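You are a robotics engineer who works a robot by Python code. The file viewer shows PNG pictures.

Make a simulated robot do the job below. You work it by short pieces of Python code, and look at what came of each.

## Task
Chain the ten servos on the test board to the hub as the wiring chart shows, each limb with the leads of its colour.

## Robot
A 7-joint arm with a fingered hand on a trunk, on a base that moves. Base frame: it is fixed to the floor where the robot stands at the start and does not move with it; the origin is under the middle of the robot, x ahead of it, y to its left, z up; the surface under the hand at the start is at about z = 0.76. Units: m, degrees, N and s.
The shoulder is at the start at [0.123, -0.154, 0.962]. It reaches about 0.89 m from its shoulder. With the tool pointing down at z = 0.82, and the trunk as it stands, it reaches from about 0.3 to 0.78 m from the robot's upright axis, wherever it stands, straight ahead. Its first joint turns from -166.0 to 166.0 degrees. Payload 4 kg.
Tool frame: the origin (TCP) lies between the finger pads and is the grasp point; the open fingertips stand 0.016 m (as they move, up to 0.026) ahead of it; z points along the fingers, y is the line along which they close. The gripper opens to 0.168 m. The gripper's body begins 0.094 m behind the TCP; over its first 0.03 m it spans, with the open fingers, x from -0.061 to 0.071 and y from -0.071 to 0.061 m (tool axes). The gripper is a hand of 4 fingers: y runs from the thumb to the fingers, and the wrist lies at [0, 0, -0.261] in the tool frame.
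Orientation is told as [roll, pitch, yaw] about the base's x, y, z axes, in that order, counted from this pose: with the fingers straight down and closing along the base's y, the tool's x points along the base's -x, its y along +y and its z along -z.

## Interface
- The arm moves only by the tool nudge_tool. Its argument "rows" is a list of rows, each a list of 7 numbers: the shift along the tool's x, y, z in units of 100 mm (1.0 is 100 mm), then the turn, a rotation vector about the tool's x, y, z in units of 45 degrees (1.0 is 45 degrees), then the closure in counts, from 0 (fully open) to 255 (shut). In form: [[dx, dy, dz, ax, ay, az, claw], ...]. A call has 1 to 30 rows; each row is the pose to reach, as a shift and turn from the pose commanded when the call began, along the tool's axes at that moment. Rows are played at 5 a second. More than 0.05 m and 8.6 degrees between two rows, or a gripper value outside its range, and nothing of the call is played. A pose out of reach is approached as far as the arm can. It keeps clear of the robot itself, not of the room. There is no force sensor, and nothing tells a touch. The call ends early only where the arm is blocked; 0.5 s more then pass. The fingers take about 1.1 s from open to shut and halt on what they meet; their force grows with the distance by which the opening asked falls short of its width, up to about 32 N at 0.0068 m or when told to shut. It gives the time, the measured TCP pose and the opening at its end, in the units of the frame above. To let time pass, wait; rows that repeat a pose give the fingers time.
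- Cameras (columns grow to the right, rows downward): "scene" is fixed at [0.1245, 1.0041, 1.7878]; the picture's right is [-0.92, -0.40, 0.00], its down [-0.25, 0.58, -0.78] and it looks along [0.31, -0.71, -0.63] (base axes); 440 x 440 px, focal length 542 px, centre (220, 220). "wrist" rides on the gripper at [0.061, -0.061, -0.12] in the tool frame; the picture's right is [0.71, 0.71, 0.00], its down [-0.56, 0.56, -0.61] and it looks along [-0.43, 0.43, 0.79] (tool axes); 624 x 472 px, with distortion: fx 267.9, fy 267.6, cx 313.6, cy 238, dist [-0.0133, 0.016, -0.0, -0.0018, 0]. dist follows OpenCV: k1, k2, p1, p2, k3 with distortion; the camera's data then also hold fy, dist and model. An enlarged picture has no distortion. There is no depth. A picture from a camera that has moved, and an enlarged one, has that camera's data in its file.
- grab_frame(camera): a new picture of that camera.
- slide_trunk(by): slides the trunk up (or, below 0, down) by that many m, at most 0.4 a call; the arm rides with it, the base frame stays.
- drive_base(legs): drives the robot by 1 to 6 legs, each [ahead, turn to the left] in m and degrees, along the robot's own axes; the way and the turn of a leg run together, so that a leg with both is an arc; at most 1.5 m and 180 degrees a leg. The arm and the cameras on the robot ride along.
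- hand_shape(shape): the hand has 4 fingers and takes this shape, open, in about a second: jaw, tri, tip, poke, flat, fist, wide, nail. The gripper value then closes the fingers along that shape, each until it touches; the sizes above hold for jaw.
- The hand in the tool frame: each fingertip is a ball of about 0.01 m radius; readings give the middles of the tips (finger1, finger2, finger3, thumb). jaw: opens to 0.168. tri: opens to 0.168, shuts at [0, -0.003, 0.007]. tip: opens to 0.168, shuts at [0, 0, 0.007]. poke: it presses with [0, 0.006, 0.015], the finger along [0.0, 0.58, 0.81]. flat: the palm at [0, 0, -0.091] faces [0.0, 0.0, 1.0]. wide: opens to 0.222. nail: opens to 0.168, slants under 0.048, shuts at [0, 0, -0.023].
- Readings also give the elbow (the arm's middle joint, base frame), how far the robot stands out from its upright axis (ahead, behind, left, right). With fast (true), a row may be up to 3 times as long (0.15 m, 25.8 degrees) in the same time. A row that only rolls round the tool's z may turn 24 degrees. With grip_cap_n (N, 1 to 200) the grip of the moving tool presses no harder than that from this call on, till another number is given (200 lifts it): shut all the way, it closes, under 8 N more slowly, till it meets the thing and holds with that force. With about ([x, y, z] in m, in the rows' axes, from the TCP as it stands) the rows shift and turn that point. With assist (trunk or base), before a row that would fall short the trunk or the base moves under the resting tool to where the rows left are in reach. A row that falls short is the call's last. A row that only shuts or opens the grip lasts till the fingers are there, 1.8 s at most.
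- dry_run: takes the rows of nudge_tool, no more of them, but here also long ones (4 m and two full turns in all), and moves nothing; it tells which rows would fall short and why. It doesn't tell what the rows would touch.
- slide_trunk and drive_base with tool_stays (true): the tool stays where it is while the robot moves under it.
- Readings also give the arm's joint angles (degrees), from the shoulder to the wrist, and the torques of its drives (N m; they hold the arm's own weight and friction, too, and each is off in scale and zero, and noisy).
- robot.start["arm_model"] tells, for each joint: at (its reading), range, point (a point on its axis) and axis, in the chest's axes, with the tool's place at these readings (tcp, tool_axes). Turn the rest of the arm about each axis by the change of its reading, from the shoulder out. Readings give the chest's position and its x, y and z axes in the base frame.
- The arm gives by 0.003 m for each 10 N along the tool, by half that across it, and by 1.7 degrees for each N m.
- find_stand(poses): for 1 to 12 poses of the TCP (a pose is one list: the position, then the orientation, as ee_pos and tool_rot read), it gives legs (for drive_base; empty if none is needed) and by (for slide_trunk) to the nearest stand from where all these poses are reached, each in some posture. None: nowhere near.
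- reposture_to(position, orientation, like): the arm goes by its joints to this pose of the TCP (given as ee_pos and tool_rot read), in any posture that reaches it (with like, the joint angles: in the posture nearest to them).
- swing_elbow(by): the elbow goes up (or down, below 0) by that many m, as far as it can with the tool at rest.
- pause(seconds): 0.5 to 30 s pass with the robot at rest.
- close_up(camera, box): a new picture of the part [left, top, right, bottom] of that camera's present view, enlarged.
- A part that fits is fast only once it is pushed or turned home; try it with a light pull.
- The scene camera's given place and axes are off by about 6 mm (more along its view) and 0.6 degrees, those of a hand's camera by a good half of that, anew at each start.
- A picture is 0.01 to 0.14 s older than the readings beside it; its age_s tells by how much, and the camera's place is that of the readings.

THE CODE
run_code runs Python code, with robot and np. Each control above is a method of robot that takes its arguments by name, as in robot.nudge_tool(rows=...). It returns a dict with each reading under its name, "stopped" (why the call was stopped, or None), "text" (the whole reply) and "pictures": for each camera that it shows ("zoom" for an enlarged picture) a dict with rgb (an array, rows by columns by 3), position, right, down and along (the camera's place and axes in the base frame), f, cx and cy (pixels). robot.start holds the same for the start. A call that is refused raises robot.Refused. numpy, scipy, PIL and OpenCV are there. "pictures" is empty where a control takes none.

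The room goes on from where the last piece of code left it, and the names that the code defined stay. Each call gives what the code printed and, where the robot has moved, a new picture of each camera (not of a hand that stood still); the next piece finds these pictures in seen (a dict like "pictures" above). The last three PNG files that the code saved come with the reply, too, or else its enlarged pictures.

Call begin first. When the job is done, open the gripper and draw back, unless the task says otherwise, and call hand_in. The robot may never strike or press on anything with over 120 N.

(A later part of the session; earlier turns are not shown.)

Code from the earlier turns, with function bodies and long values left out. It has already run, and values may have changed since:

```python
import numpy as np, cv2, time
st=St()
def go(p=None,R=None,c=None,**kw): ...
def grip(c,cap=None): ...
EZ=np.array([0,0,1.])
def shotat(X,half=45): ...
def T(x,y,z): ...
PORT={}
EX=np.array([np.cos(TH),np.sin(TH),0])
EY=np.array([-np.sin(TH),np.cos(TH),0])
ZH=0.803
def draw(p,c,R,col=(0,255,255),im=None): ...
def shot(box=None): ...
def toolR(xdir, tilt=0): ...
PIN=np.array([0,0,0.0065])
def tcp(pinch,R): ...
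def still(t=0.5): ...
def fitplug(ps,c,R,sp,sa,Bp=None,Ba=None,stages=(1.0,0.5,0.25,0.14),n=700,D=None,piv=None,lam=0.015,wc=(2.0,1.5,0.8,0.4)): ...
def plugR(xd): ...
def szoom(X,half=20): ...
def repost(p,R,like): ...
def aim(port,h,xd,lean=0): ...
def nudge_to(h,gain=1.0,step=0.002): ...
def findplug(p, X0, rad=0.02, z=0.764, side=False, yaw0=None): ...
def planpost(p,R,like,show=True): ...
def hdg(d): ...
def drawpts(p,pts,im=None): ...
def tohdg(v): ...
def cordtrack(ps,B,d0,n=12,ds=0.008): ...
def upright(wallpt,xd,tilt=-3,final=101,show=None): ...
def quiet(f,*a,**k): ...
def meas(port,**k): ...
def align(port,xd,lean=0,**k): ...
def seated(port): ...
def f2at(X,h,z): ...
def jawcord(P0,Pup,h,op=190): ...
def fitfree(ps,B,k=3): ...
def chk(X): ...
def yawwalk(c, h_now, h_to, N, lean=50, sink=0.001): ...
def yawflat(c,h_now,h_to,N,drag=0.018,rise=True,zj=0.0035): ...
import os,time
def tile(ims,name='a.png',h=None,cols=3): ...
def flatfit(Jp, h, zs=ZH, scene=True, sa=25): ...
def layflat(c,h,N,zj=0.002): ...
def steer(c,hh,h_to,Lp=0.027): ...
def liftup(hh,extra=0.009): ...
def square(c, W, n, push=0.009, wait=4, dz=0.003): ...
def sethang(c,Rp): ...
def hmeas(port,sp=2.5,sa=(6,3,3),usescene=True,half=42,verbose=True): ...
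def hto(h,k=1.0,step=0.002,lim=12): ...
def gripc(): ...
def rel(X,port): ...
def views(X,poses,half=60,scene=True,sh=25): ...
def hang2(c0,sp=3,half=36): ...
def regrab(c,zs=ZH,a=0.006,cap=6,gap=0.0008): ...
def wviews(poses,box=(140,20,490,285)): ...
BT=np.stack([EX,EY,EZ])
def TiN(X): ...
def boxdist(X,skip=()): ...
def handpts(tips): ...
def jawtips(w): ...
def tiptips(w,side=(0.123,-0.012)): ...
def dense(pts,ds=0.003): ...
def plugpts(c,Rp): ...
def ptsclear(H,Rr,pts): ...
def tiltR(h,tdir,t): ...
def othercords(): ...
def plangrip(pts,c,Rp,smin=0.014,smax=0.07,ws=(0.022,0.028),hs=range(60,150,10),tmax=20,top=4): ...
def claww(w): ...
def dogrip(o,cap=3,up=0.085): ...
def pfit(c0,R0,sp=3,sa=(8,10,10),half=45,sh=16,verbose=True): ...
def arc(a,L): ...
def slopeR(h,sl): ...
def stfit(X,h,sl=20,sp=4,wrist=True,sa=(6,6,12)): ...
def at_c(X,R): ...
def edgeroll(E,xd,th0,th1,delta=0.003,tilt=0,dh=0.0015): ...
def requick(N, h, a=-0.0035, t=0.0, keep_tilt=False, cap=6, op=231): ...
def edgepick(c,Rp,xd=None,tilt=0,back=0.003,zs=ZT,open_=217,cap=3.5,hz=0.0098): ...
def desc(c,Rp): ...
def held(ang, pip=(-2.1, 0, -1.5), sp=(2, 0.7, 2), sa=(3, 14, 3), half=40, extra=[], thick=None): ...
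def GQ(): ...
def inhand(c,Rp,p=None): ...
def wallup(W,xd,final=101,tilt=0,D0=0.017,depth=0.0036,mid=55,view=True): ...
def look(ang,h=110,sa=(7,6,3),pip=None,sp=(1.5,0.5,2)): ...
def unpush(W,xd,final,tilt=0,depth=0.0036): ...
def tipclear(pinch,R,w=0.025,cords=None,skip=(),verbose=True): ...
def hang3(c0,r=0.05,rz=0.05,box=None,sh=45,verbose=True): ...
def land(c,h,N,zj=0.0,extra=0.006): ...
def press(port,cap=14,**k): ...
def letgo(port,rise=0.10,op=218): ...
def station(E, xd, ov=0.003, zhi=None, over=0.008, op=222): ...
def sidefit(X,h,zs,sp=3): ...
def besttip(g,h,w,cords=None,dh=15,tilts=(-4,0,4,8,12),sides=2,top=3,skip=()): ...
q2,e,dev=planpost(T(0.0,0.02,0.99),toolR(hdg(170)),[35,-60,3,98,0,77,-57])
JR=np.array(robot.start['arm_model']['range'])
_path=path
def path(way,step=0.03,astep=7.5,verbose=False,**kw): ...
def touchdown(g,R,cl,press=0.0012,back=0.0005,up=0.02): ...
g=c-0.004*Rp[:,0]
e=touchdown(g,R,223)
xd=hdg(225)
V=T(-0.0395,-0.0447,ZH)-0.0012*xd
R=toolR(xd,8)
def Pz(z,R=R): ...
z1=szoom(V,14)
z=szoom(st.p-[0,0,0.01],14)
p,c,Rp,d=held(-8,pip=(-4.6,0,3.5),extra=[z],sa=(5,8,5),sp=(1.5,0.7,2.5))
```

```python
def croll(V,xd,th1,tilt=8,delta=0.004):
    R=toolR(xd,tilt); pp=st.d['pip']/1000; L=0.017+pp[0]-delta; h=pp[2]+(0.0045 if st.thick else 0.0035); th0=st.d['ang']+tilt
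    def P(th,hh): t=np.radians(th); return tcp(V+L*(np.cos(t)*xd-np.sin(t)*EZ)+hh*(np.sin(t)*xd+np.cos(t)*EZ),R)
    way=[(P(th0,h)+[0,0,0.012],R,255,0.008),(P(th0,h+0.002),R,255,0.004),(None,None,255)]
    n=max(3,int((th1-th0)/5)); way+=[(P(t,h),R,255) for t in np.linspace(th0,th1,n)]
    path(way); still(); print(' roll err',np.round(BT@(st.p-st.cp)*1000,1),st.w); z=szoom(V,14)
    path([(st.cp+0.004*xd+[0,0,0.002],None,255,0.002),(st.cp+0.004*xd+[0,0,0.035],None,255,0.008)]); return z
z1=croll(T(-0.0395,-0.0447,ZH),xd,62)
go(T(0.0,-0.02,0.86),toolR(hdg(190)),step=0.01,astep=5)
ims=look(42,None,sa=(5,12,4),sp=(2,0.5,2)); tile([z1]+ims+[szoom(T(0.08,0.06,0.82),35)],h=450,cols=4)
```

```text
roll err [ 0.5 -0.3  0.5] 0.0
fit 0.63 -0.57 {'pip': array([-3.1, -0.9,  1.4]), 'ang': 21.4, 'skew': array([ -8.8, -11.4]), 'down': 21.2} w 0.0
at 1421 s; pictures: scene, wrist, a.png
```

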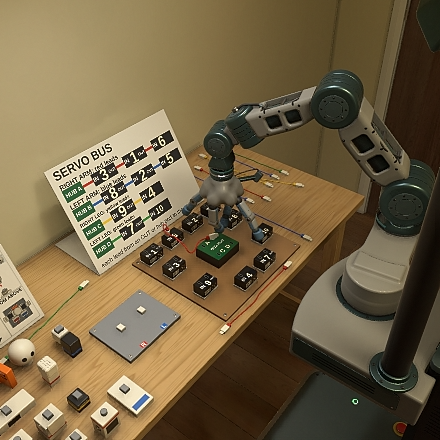

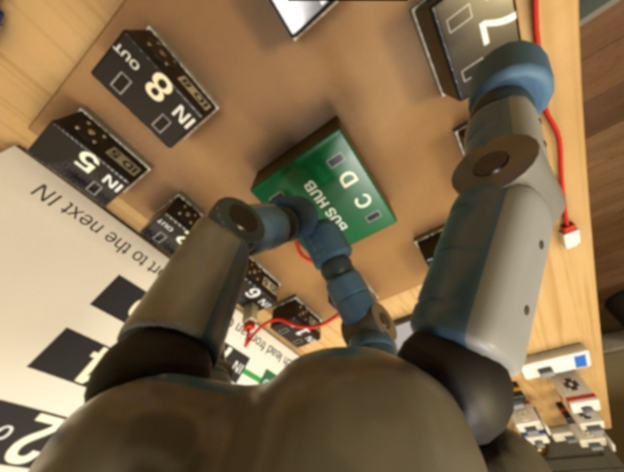

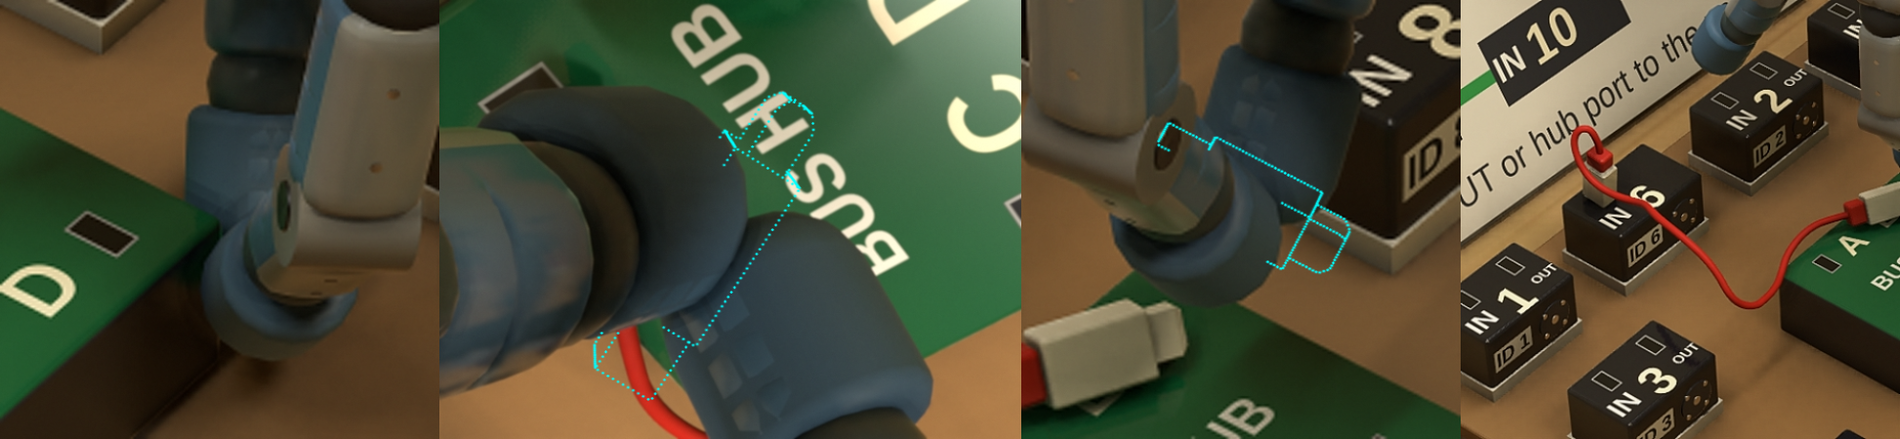

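```python
def anyfit(X,zs,rad=0.025,yaw0=None,scene=True,half=60):
    w=shotat(X,half); out=[]
    for side in (False,True):
        c,Rp=quiet(findplug,w,X,rad,zs+(0.006 if side else 0.004),side,yaw0); out.append((c,Rp))
    ps=[shotat(out[0][0],30)]+([szoom(out[0][0],14)] if scene else []); best=None
    for c,Rp in out:
        c,Rp,s_,x=fitplug(ps,c,Rp,[2,2,1.0],[12,8,6],stages=(1.2,0.6,0.3,0.14),n=500)
        if best is None or s_+st.cc>best[0]: best=(s_+st.cc,c,Rp,s_)
    _,c,Rp,st.fit=best; st.side=abs(Rp[2,1])>0.707; desc(c,Rp); print('  fit',round(st.fit,2),round(best[0],2),'side',st.side)
    return c,Rp,[draw(p,c,Rp) for p in ps]
def track(c,Rp,poses,Xs,n=28,sh=35,box=(150,60,500,325)):
    ps=[shot(list(box)),szoom(Xs,sh)]+wviews(poses,box)
    pts,s=cordtrack(ps,c-0.014*Rp[:,0],-Rp[:,0]+0.3*EZ,n=n); print(' cord',round(s,2),np.round(TiN(pts[::4])*1000).astype(int).tolist()); return pts,[drawpts(p,pts) for p in ps]
grip(190); go(T(0.025,0.02,0.89),toolR(hdg(170))); still()
c,Rp,ims=anyfit(T(0.02,0.005,ZH+0.005),ZH)
pts,im=track(c,Rp,[(T(0.03,0.03,0.90),215)],T(0.08,0.06,0.82))
tile(ims+im,h=400)
```

```text
plug [ 0.0254 -0.0118  0.8098] hdg -117.1 slope 0.6 width elev 67.7 normal elev 22.3
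  fit 1.97 2.94 side True
 cord 2.43 [[32, 1, 810], [42, 30, 806], [31, 59, 804], [32, 83, 822], [57, 82, 839], [87, 72, 834], [115, 67, 824], [134, 62, 844]]
at 1426 s; pictures: scene, wrist, a.png
```

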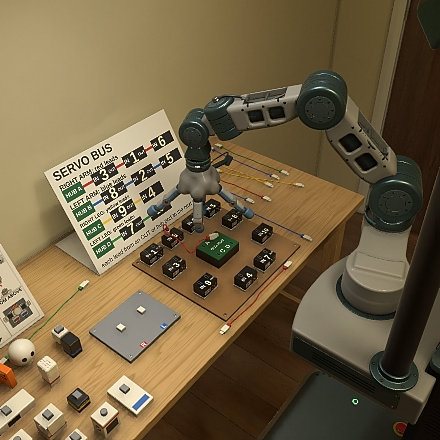

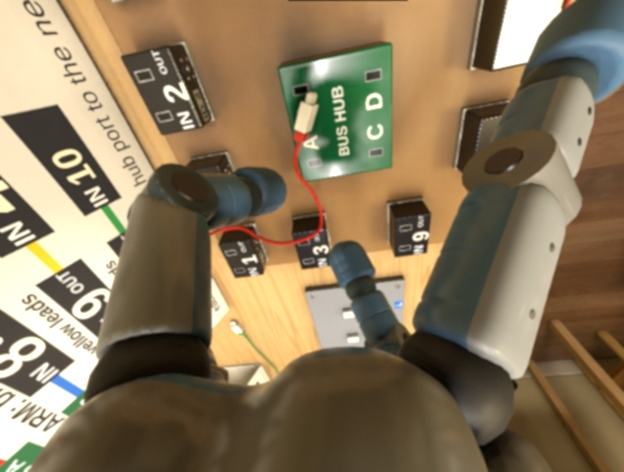

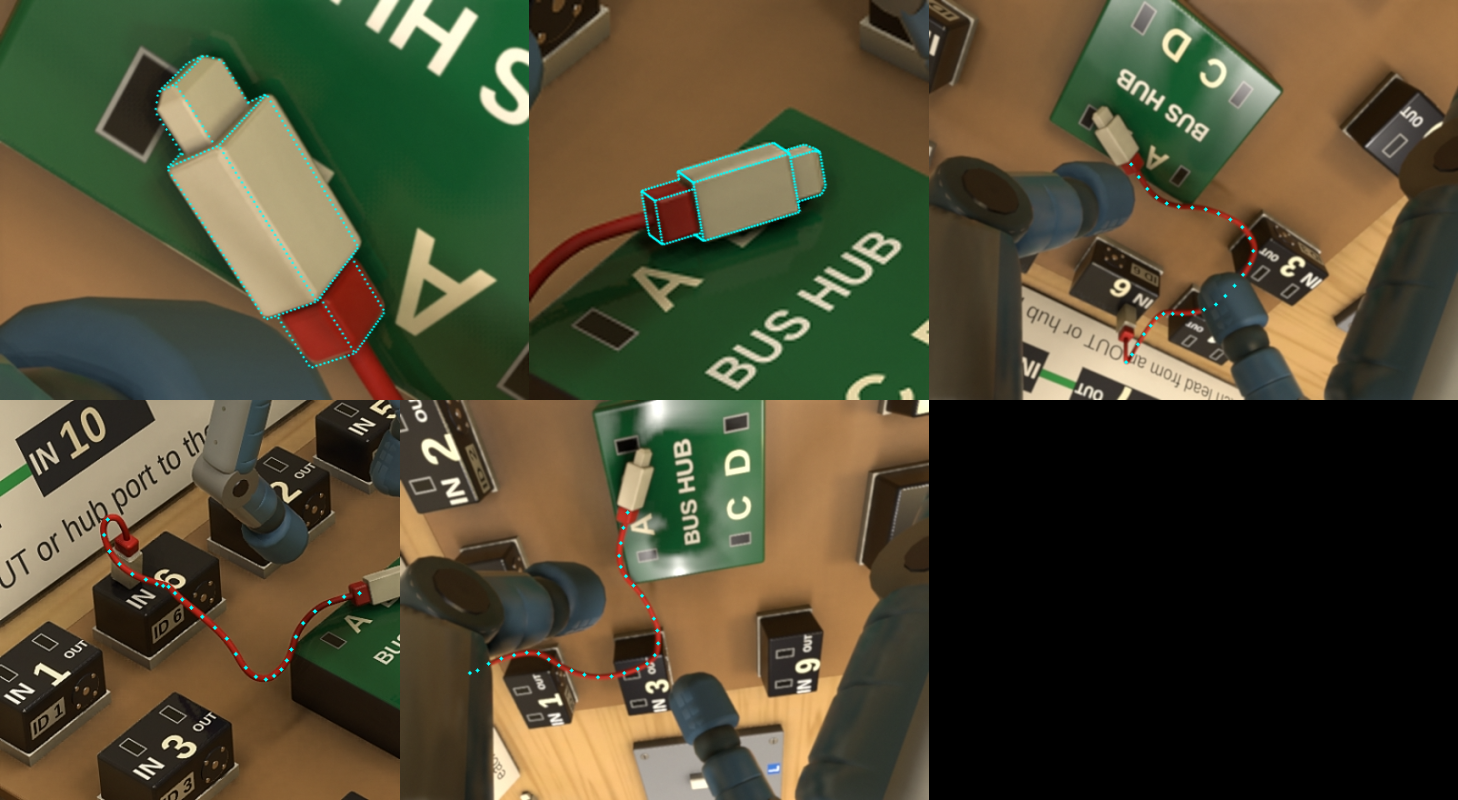

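```python
h=tohdg(Rp[:,0])%360; g=c-0.004*Rp[:,0]; g[2]=ZH+0.0103
hh,t=besttip(g,h,0.02,dense(pts[3:]),tilts=(0,4,8)); R=toolR(hdg(hh),t); tipclear(g,R,0.02,dense(pts[3:]))
go(tcp(g+[0,0,0.08],R),R,220)
e=touchdown(g,R,220,press=0.0005,back=0.0007); grip(255,cap=4); still(0.6); print(e,st.w,np.round(BT@(st.p-st.cp)*1000,1),st.r['joint angles'])
go(st.cp+[0,0,0.015],step=0.004); still(); print(st.w); assert 0.001<st.w<0.011
z=szoom(st.p-[0,0,0.01],14); p,c,Rp,d=held(-t,pip=(-4,0,4.5),extra=[z],thick=True,sa=(14,5,8))
tile([draw(p,c,Rp),draw(z,c,Rp)],h=450)
```

```text
best [(8.6, 243.0, 0.0, 16.9, -2.9, 0.1), (8.0, 246.0, 0.0, 13.3, -2.0, 0.1), (7.7, 243.0, 4.0, 14.3, -3.4, 0.1)]
 clear f1,f2,f3,th [[22.7, 0.1, 26.0, 1.5], [117.2, 26.9, 9.4, 28.6], [19.2, 0.1, 16.7, 1.5], [117.2, 26.9, -2.9, 28.6], [20.1, 0.1, 15.3, 1.5], [117.2, 26.9, -11.4, 28.6]]
[0.0991 0.1735 1.5   ] 0.0061 [ 1.  -1.   0.8] [73.3, -92.7, 39.5, 89.8, 0.4, 50.8, -133.3]
0.006
fit 1.84 0.81 {'pip': array([-4. , -0.3,  3.4]), 'ang': 0.7, 'skew': array([-1.9, -4.6]), 'down': 0.5} w 0.006
at 1435 s; pictures: scene, wrist, a.png
```

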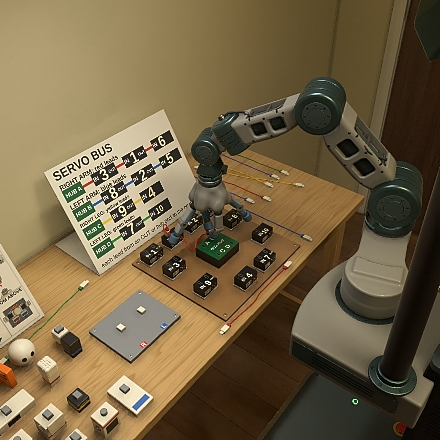

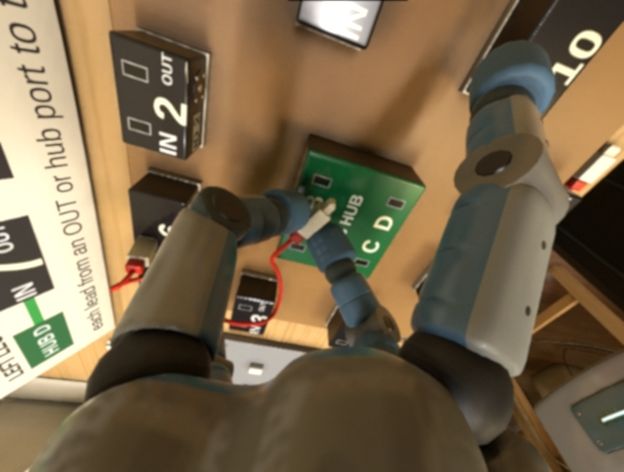

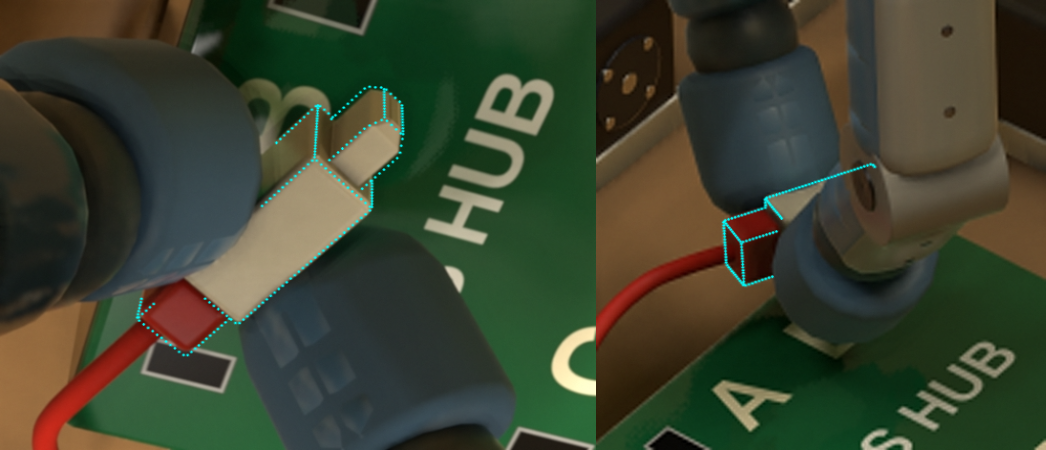

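```python
z1=croll(T(-0.0395,-0.0447,ZH),hdg(225),34,tilt=3,delta=0.003)
go(T(0.02,-0.04,0.86),toolR(hdg(262)),step=0.01,astep=5)
ims=look(22,None,sa=(5,10,4),sp=(2,0.5,2),pip=(-4,0,2)); print(st.r['joint angles']); tile([z1]+ims,h=450,cols=4)
```

```text
roll err [-0.1  0.2  0.4] 0.0057
fit 1.57 0.84 {'pip': array([-3.8, -0.4,  2.7]), 'ang': 20.9, 'skew': array([ 1.1, -1.8]), 'down': 20.9} w 0.0057
[73.6, -89.4, 31.5, 93.8, 0.1, 54.5, -155.8]
at 1444 s; pictures: scene, wrist, a.png
```

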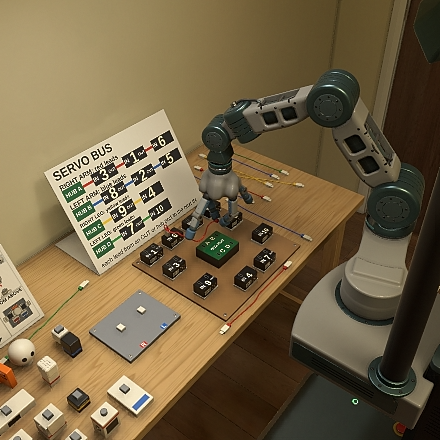

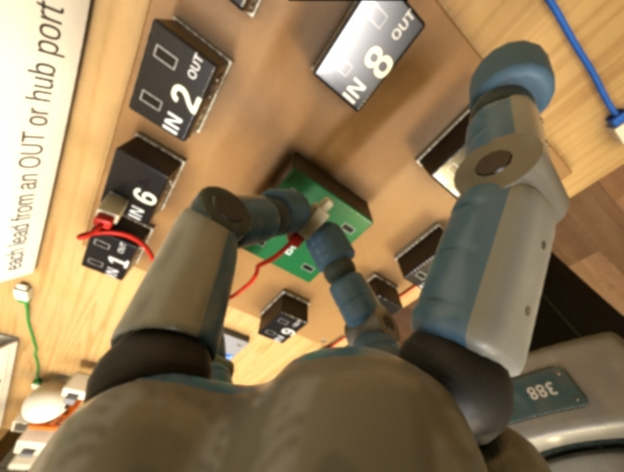

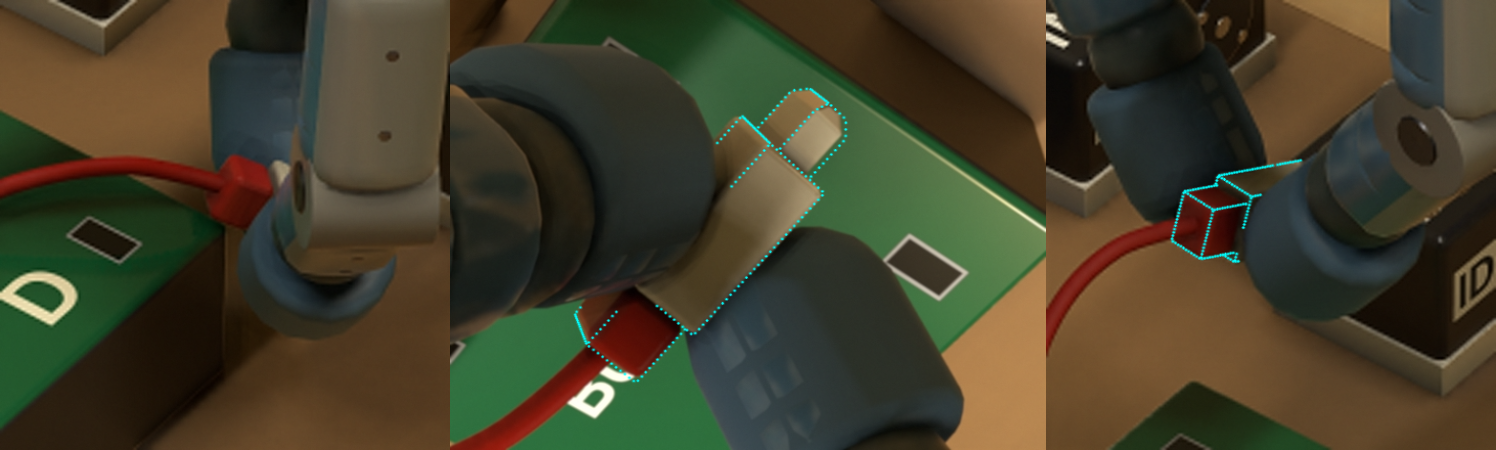

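```python
tipclear(T(0.054,-0.076,ZH-0.013),toolR(-EY),0.004)
f=wallup(T(0.054,-0.0985,ZH),-EY,final=95)
go(T(0.035,0.0,0.87),toolR(hdg(160)),step=0.01,astep=5)
ims=look(88,None); tile(ims+[szoom(T(0.08,0.04,0.83),35)],h=450)
```

```text
clear f1,f2,f3,th [[35.2, 9.8, 5.5, 5.1], [21.9, 9.8, 3.6, 5.1], [9.7, 9.8, 3.0, 5.1]]
  JOINTS [  74.3  -81.7   39.7   87.8    0.4   52.4 -172.3]
 wall err [ 0.  -0.1  0. ] 0.0056
fit 1.12 0.76 {'pip': array([-3.1, -0.3,  6.8]), 'ang': 81.0, 'skew': array([ 0. , -0.8]), 'down': 81.1} w 0.0056
at 1460 s; pictures: scene, wrist, a.png
```

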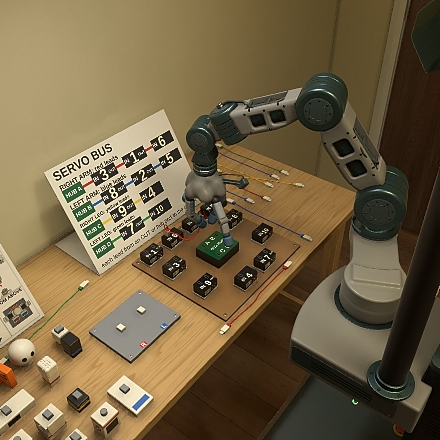

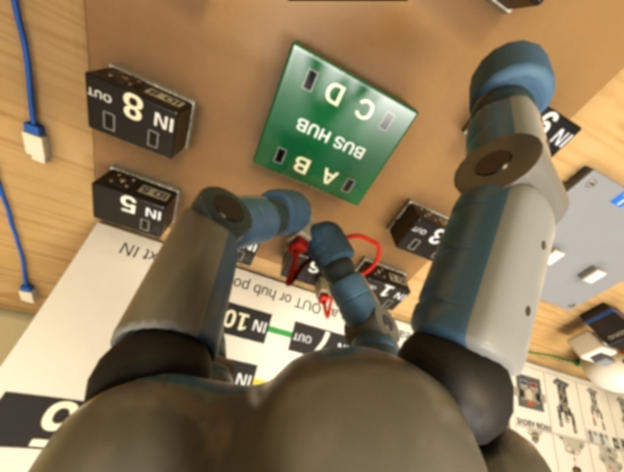

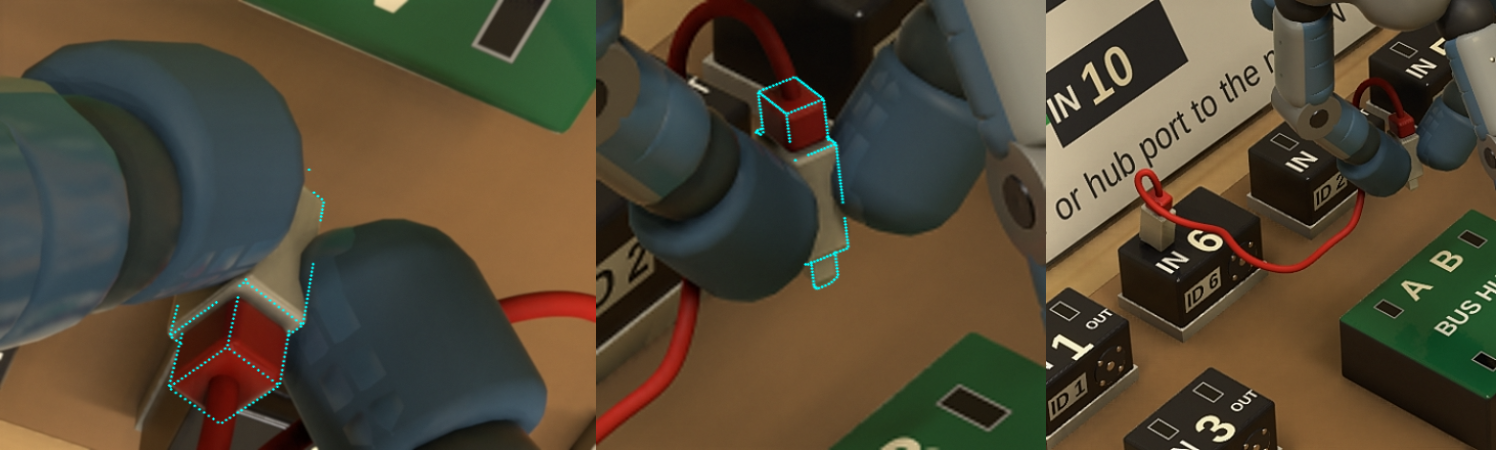

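```python
def backpress(V,xd,t=0.0,tilt=None,cap=4,dz=-0.002):
    tilt=90-st.d['ang'] if tilt is None else tilt; R=toolR(xd,tilt); hw=0.006 if st.thick else 0.004; t0=st.d['pip'][2]/1000
    def P(d,z=dz): return tcp(V+d*xd+[0,0,z],R)
    path([(np.r_[st.cp[:2],max(st.cp[2],ZH+0.045)],None,255,0.008),(P(hw+t0+0.006,0.04),R,255,0.01),(P(hw+t0+0.006),R,255,0.006),(None,None,255),(P(hw+t0+0.001),R,255,0.002)],astep=5); still()
    grip(255,cap=1.5); go(P(hw+t-0.0005),step=0.001); still(); print(' back err',np.round(BT@(st.p-st.cp)*1000,1),st.w); z=szoom(V,14); grip(255,cap=cap)
    path([(P(hw+t+0.005),R,255,0.002),(P(hw+t+0.005,0.045),R,255,0.008)]); return z,90-tilt
tipclear(T(-0.0395,0.0447,ZH-0.002)+0.006*hdg(135),toolR(hdg(135),9),0.005)
z1,a=backpress(T(-0.0395,0.0447,ZH),hdg(135))
ims=look(a,155,pip=(-3,0,1.5),sp=(2,0.5,2.5)); tile([z1]+ims,h=450)
```

```text
clear f1,f2,f3,th [[19.8, 2.9, 25.3, 2.9], [13.0, 2.9, 14.4, 2.9], [7.1, 2.9, 4.5, 2.9]]
 back err [-1.9  1.1 -0.9] 0.0052
fit 1.6 0.76 {'pip': array([-3. , -0.9, -0.8]), 'ang': 79.6, 'skew': array([-2.3, -0.9]), 'down': 79.5} w 0.0051
at 1474 s; pictures: scene, wrist, a.png
```

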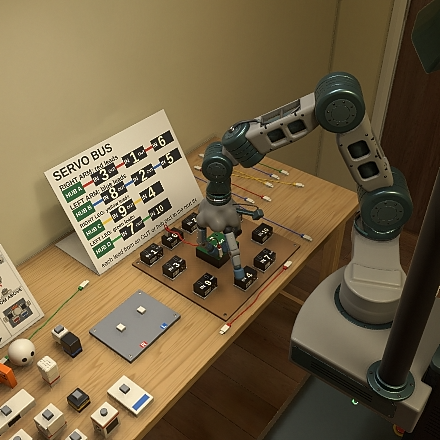

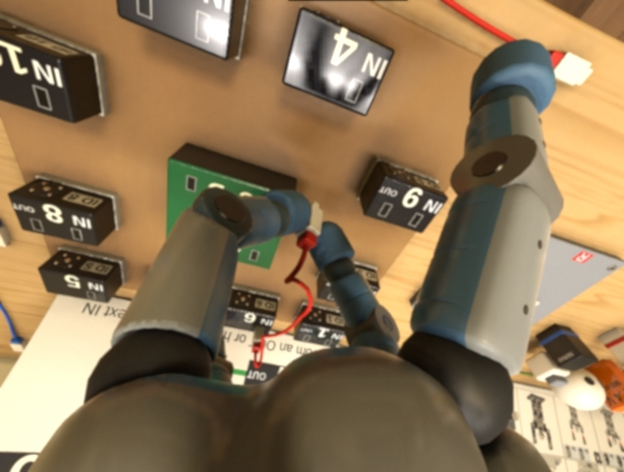

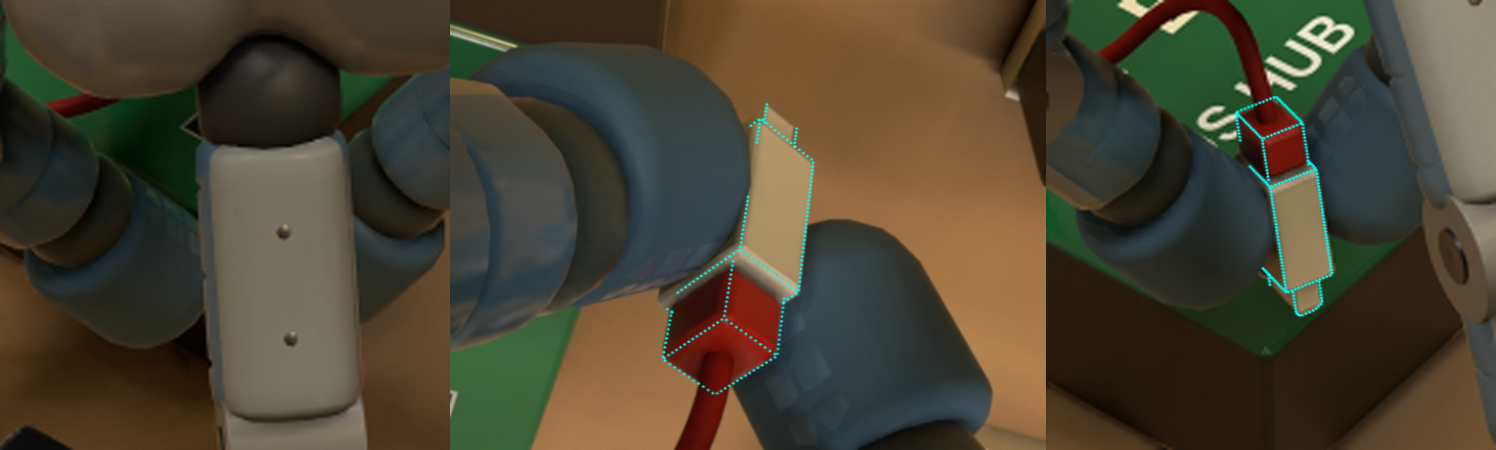

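```python
pp,R=aim('A',-0.004,EY); tipclear(pp+R@PIN,R,0.005)
grip(255,cap=8); pp,R=aim('A',0.012,EY)
path([(pp+[0,0,0.015],R,255,0.008),(pp,R,255,0.005)],astep=4); still()
ims=meas('A',sa=(2,4,2),sp=(1.2,1.2,1.2)); assert st.cc>0.5
ims=align('A',EY)
quiet(nudge_to,-2.2,0.6); grip(255,cap=12); still(); ims=meas('A')
for i in range(4):
    if st.e[2]<-3.2: break
    go(st.cp-[0,0,0.0015]); still(); ims=meas('A')
tile(ims,h=450)
```

```text
clear f1,f2,f3,th [[6.7, 6.4, 29.4, 5.3], [16.6, 6.4, 20.8, 5.3], [19.2, 6.4, 15.9, 5.3]]
  tip [ 0.4 -1.2 11.7] lean [ 0.4 -1.4] yaw -1.6 pip [-3.1 -0.9 -0.6] ang 79.8 cc 0.66 err [ 1.4 -0.7 -0.2]
tool rpy [  3.8 -10.2 -15.5]
  tip [-0.1  0.2  2.6] lean [0.1 0.8] yaw -0.2 pip [-2.1 -1.7 -1.3] ang 80.0 cc 0.64 err [ 0.3 -0.4 -1.3]
  tip [-0.6  0.   1.1] lean [-0.2  1.2] yaw -0.7 pip [-2.5 -1.4 -0.9] ang 79.7 cc 0.65 err [-0.3  0.5 -1.7]
  tip [-0.1  0.3 -0.8] lean [-0.3  3.9] yaw -0.6 pip [-2.8 -1.  -0.5] ang 79.6 cc 0.64 err [-1.2 -0.5  1.2]
  tip [ 0.   0.2 -1.5] lean [-2.1  3.4] yaw -0.4 pip [-2.1 -1.4 -0.8] ang 77.6 cc 0.6 err [ 1.  -0.9  1.4]
  tip [-0.   0.2 -1.5] lean [-1.7  2.9] yaw -0.3 pip [-1.8 -1.5 -0.9] ang 78.0 cc 0.61 err [ 0.9 -0.6  2.6]
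  tip [-0.3  0.2 -2.1] lean [-1.5  1.8] yaw -0.4 pip [-2.  -1.1 -1. ] ang 78.1 cc 0.65 err [-1.2 -0.6  3.1]
  tip [-0.7 -0.  -3.1] lean [-3.4  2.2] yaw -0.8 pip [-1.6 -1.1 -1. ] ang 76.2 cc 0.59 err [-0.2 -1.   3. ]
at 1487 s; pictures: scene, wrist, a.png
```

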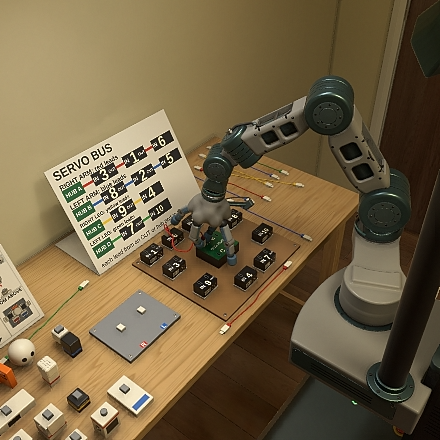

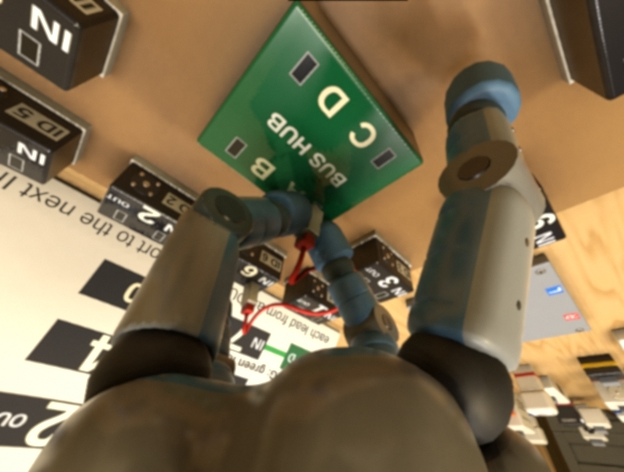

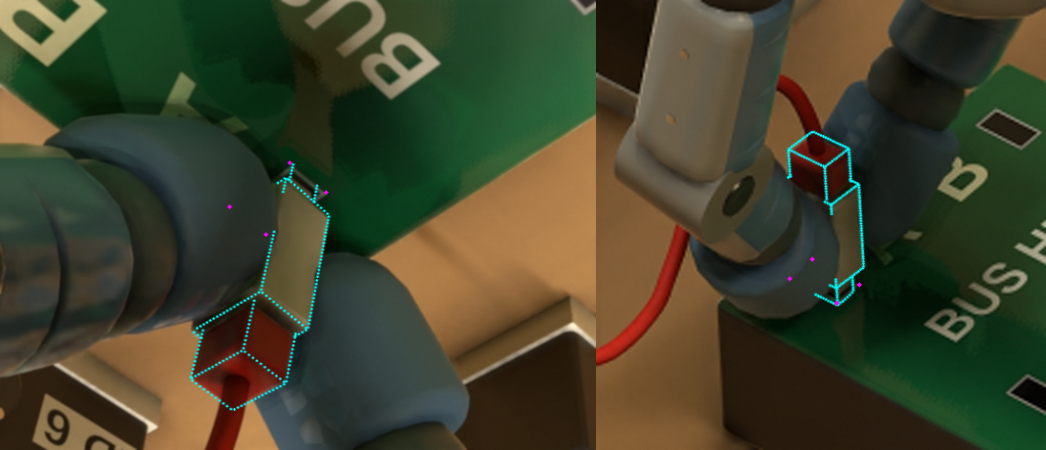

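```python
go(st.cp-[0,0,0.001]-0.0005*EX); still(); meas('A')
ez=(st.p-st.cp)[2]; go(st.cp+[0,0,ez+0.0003],step=0.002); still(); meas('A')
grip(215); still(1); ims=meas('A',sa=(2,5,5))
go(st.cp+[0,0,0.03],step=0.006); go(st.cp+[0,0,0.06],step=0.012); still()
st.thick=False; c0=PORT['A']+[0,0,0.013]; ps=[shotat(c0,30),szoom(c0,14)]
cA,RA,s_,x=fitplug(ps,c0,plugR(EY),[1,1,1.5],[2,5,5]); print(rel(cA+0.017*RA[:,0],'A'),np.round(np.degrees(BT[:2]@RA[:,0]),1),s_)
Wa=shot([150,60,500,325]); Z=szoom(T(0.08,0.06,0.82),35); Wb=wviews([(T(0.03,0.03,0.93),130)],(150,60,500,325))[0]
pts,s=cordtrack([Wa,Wb,Z],cA-0.016*RA[:,0],EZ,n=28); print(np.round(TiN(pts[::2])*1000).astype(int).tolist())
tile([draw(p,cA,RA) for p in ps]+[drawpts(p,pts) for p in (Wa,Wb,Z)],h=400)
```

```text
tip [-0.5  0.3 -3.9] lean [-2.2  2.6] yaw -1.0 pip [-1.5 -1.2 -1. ] ang 77.4 cc 0.58 err [ 0.1 -0.3  3.4]
  tip [-0.6  0.  -4. ] lean [-0.1  1.8] yaw -0.6 pip [-1.7 -1.5 -1.3] ang 79.6 cc 0.51 err [ 0.2 -0.1 -0.7]
  tip [-0.4  0.1 -4.1] lean [0.4 2. ] yaw -1.0 pip [-0.6 -2.6 -0.8] ang 80.3 cc 0.55 err [-1.1  0.7 -1.5]
[-0.8 -0.2 -4.1] [0.5 0.4] 1.164167511506346
[[25, 28, 832], [29, 28, 847], [41, 35, 844], [40, 45, 833], [35, 58, 825], [32, 73, 821], [36, 88, 821], [49, 97, 824], [64, 99, 828], [77, 91, 832], [87, 78, 831], [98, 68, 827], [114, 64, 825], [126, 58, 829], [141, 53, 824]]
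at 1497 s; pictures: scene, wrist, a.png
```

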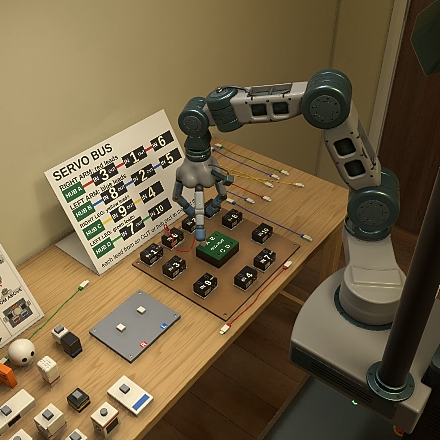

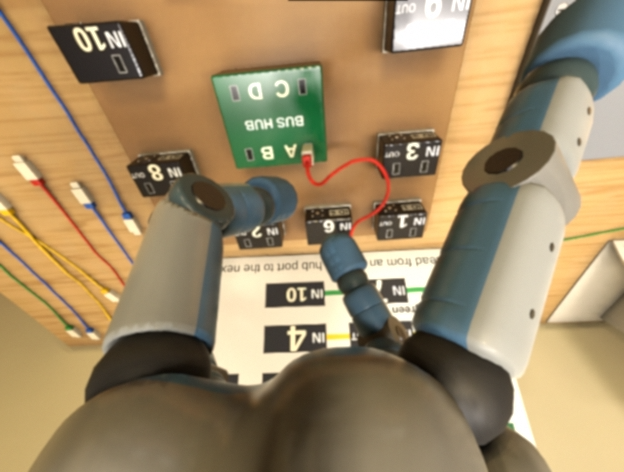

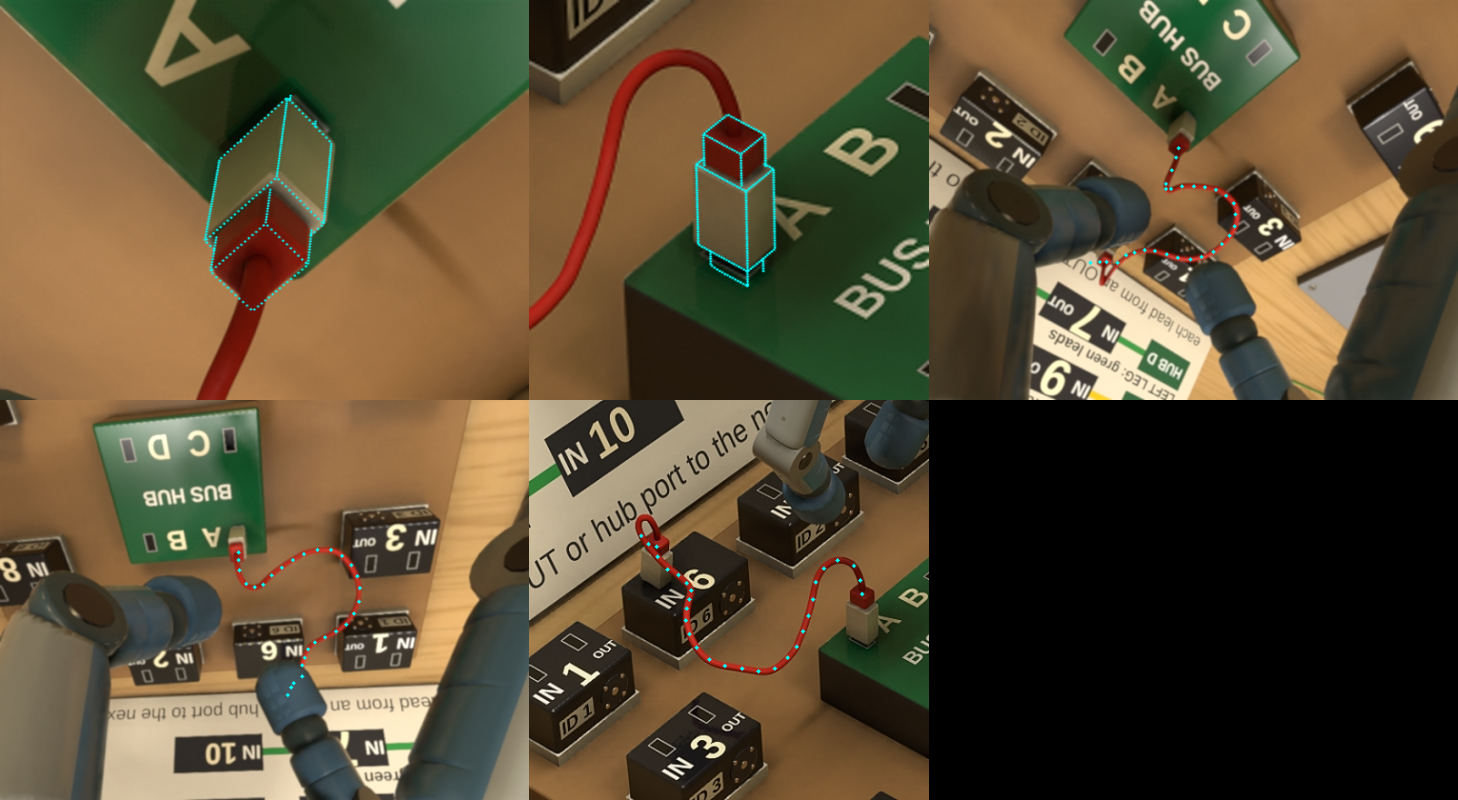

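```python
R=toolR(-EY); g=cA-0.0045*RA[:,0]+0.0005*EY; tipclear(g,R,0.05,dense(pts[2:]))
go(tcp(np.r_[g[:2],0.93],R),R,175,astep=6)
path([(tcp(g+[0,0,0.02],R),R,175,0.012),(tcp(g,R),R,175,0.005),(None,None,200),(None,None,222)]); still()
sethang(cA,RA); st.ct,st.Rt=st.R.T@(cA-st.p),st.R.T@RA
if (st.Rt[:,2]@[1,0,0])<0: st.Rt=st.Rt@np.diag([1,-1,-1])
ims=meas('A',sp=(1.5,1.5,1.5)); print(st.d)
pp=st.d['pip']; go(st.cp+st.R@[-(pp[2]+0.5)/1000,pp[1]/1000,(-4.5-pp[0])/1000]); still()
grip(255,cap=12); still(); sethang(*st.m[1:]); ims=meas('A',sp=(1.2,1.2,1.2)); print(st.w)
go(st.cp+[0,0,0.012],step=0.0015); still(); grip(255,cap=8); go(st.cp+[0,0,0.01]); ims+=look(90,None,sa=(3,5,3))
tile(ims,h=400,cols=4)
```

```text
clear f1,f2,f3,th [[25.9, 7.2, 25.8, 16.7], [72.3, 35.5, 47.9, 15.6], [21.4, 7.2, 16.8, 16.7], [72.3, 35.5, 35.3, 15.6], [20.5, 7.2, 8.8, 16.7], [72.3, 35.5, 23.4, 15.6]]
  tip [-0.4 -0.  -4.2] lean [0.3 1.2] yaw 1.3 pip [-3.9 -0.4 -0.7] ang 91.2 cc 0.48 err [-0.1 -1.2 -1.4]
{'pip': array([-3.9, -0.4, -0.7]), 'ang': 91.2, 'skew': array([-0.5, -1.4]), 'down': 88.8}
  tip [-0.7 -0.2 -3.9] lean [2.1 1. ] yaw 0.5 pip [-3.5  0.2 -0.8] ang 91.0 cc 0.61 err [-0.1 -1.  -2. ]
0.0102
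fit 1.28 0.66 {'pip': array([-3.8, -0. , -0.6]), 'ang': 90.6, 'skew': array([0.3, 0.3]), 'down': 89.2} w 0.0088
at 1516 s; pictures: scene, wrist, a.png
```

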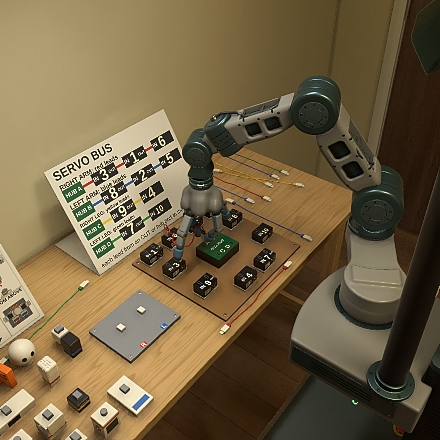

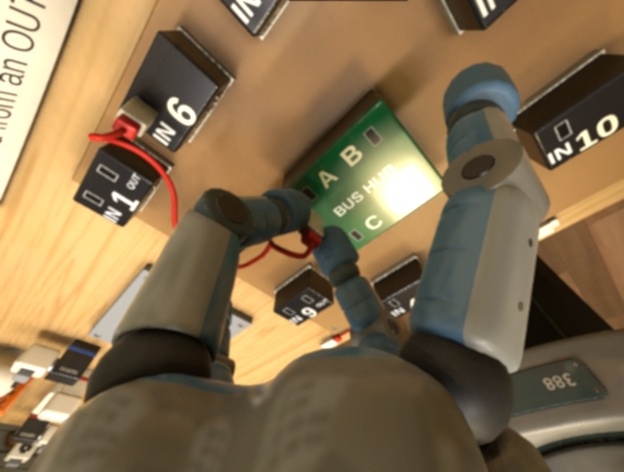

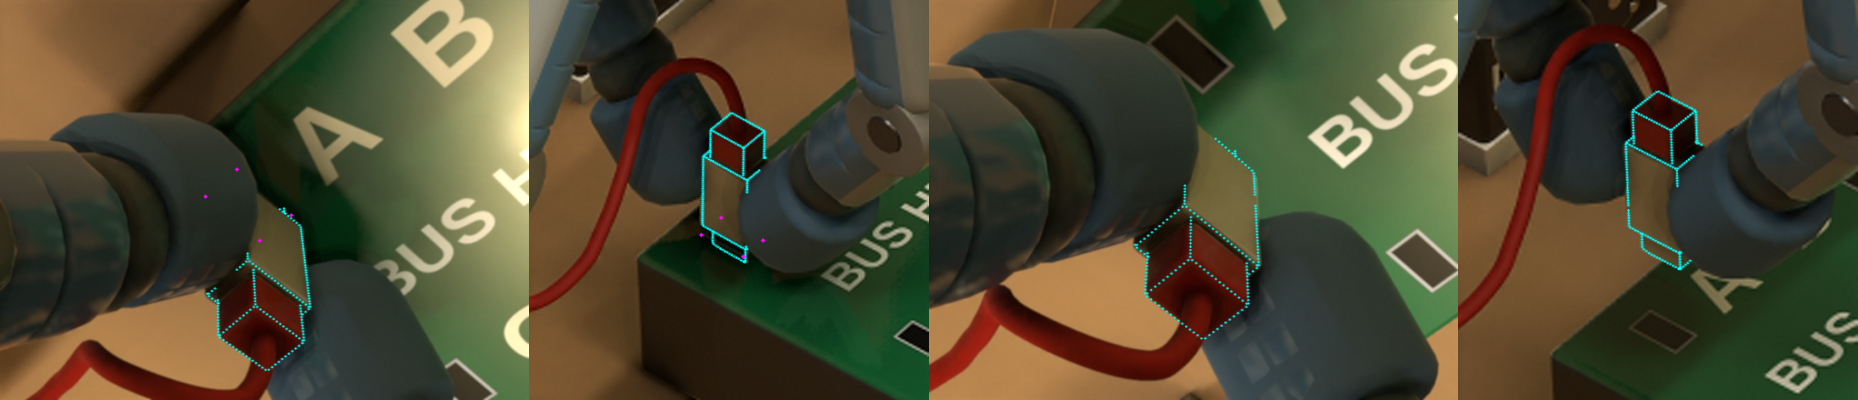

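```python
pp,R=aim('1o',0.015,-EY); tipclear(aim('1o',-0.007,-EY)[0]+R@PIN,R,0.009)
path([(np.r_[st.cp[:2],0.895],None,255,0.01),(np.r_[pp[:2],0.895],R,255,0.01)]); still(); Z1=szoom(T(0.11,0.1,0.84),35)
path([(pp,R,255,0.006)]); still(); Z2=szoom(T(0.11,0.1,0.84),35)
ims=meas('1o',sp=(1.2,1.2,1.2)); print(st.r['joint angles'])
tile([Z1,Z2]+ims,h=450,cols=4)
```

```text
clear f1,f2,f3,th [[23.7, 3.5, 63.7, 4.7], [17.4, 3.5, 54.9, 4.7], [6.1, 3.5, 47.0, 4.7]]
  tip [-0.4 -0.7 15. ] lean [ 1.8 -0.2] yaw 0.8 pip [-2.9  0.3 -0.8] ang 90.3 cc 0.7 err [-0.9 -0.7 -1.4]
[40.4, -66.8, 45.6, 69.4, 1.7, 64.7, -155.1]
at 1523 s; pictures: scene, wrist, a.png
```

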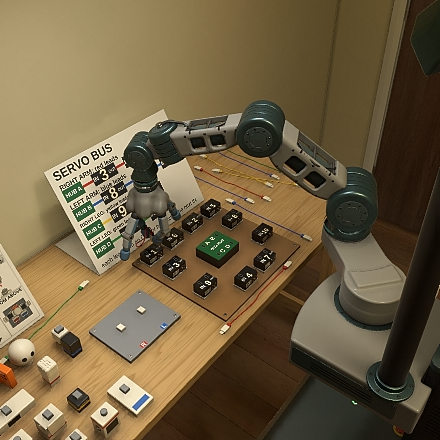

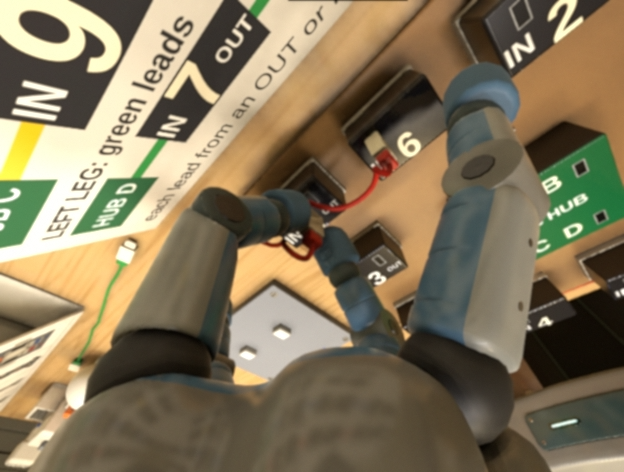

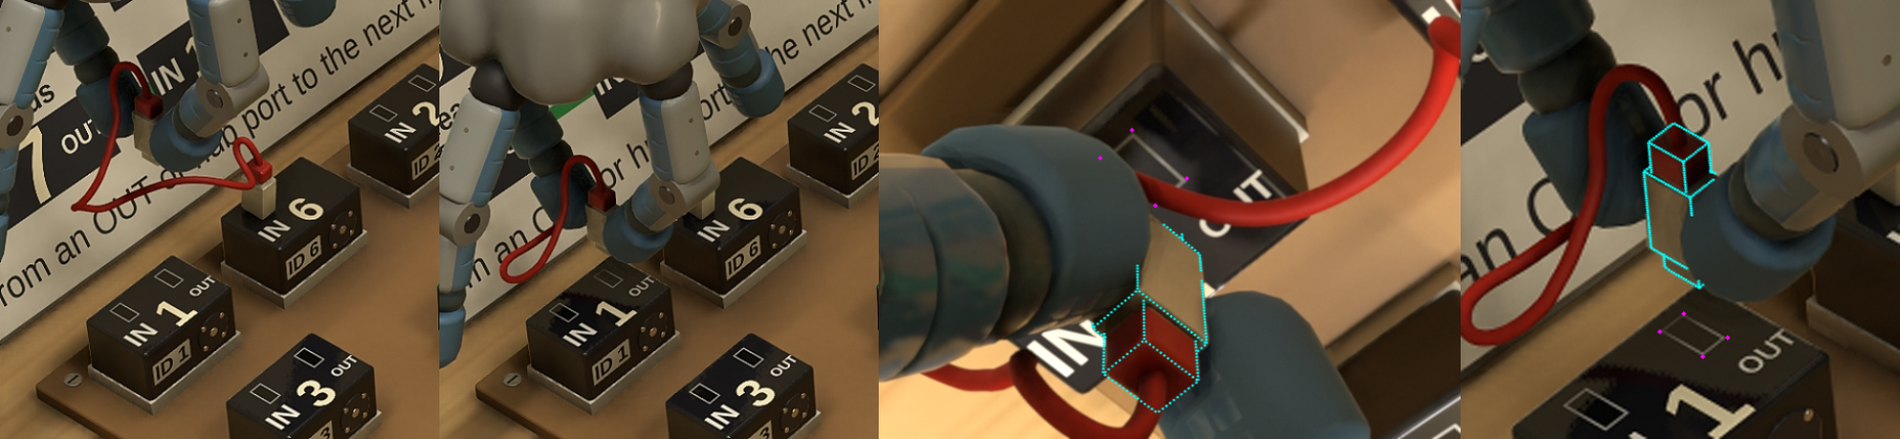

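```python
ims=align('1o',-EY); assert np.hypot(*st.e[:2])<1.0
ims+=press('1o'); tile(ims,h=400,cols=4)
```

```text
tool rpy [ 1.3  0.3 74.2]
  tip [-1.3 -0.1  2.3] lean [-1.1 -0.6] yaw -0.6 pip [-2.5 -0.  -0.9] ang 89.9 cc 0.68 err [ 0.5 -0.2 -1.8]
  tip [ 0.2 -0.2  0.3] lean [-0.9 -2.3] yaw 0.4 pip [-3.4  0.5 -0.4] ang 88.2 cc 0.66 err [ 1.6 -1.5 -0.4]
  tip [ 0.  -0.3 -0.6] lean [-0.4 -2.8] yaw 0.9 pip [-3.2  0.6 -0.4] ang 87.7 cc 0.66 err [-0.4  0.9  0.4]
  tip [-0.1 -0.2 -1.7] lean [-0.8 -3. ] yaw 0.5 pip [-3.1  0.8 -0.3] ang 87.5 cc 0.69 err [-0.2  1.6  1.2]
  tip [ 0.1  0.1 -2.6] lean [-0.4  0.2] yaw 0.6 pip [-3.8  1.1  0. ] ang 90.6 cc 0.64 err [0.4 0.4 3. ]
  tip [-0.5 -0.2 -3. ] lean [ 0. -1.] yaw 0.4 pip [-3.3  0.8  0. ] ang 89.4 cc 0.68 err [0.3 0.6 4.3]
  tip [-0.4 -0.5 -5.4] lean [-0.5 -0.1] yaw -0.3 pip [-2.3  0.2 -0.6] ang 90.4 cc 0.62 err [-0.5  0.4  3. ]
  tip [-0.4 -0.3 -6.9] lean [-1.4  0.1] yaw -0.4 pip [-2.2  0.2 -0.6] ang 90.5 cc 0.65 err [1.5 1.1 2.8]
at 1533 s; pictures: scene, wrist, a.png
```

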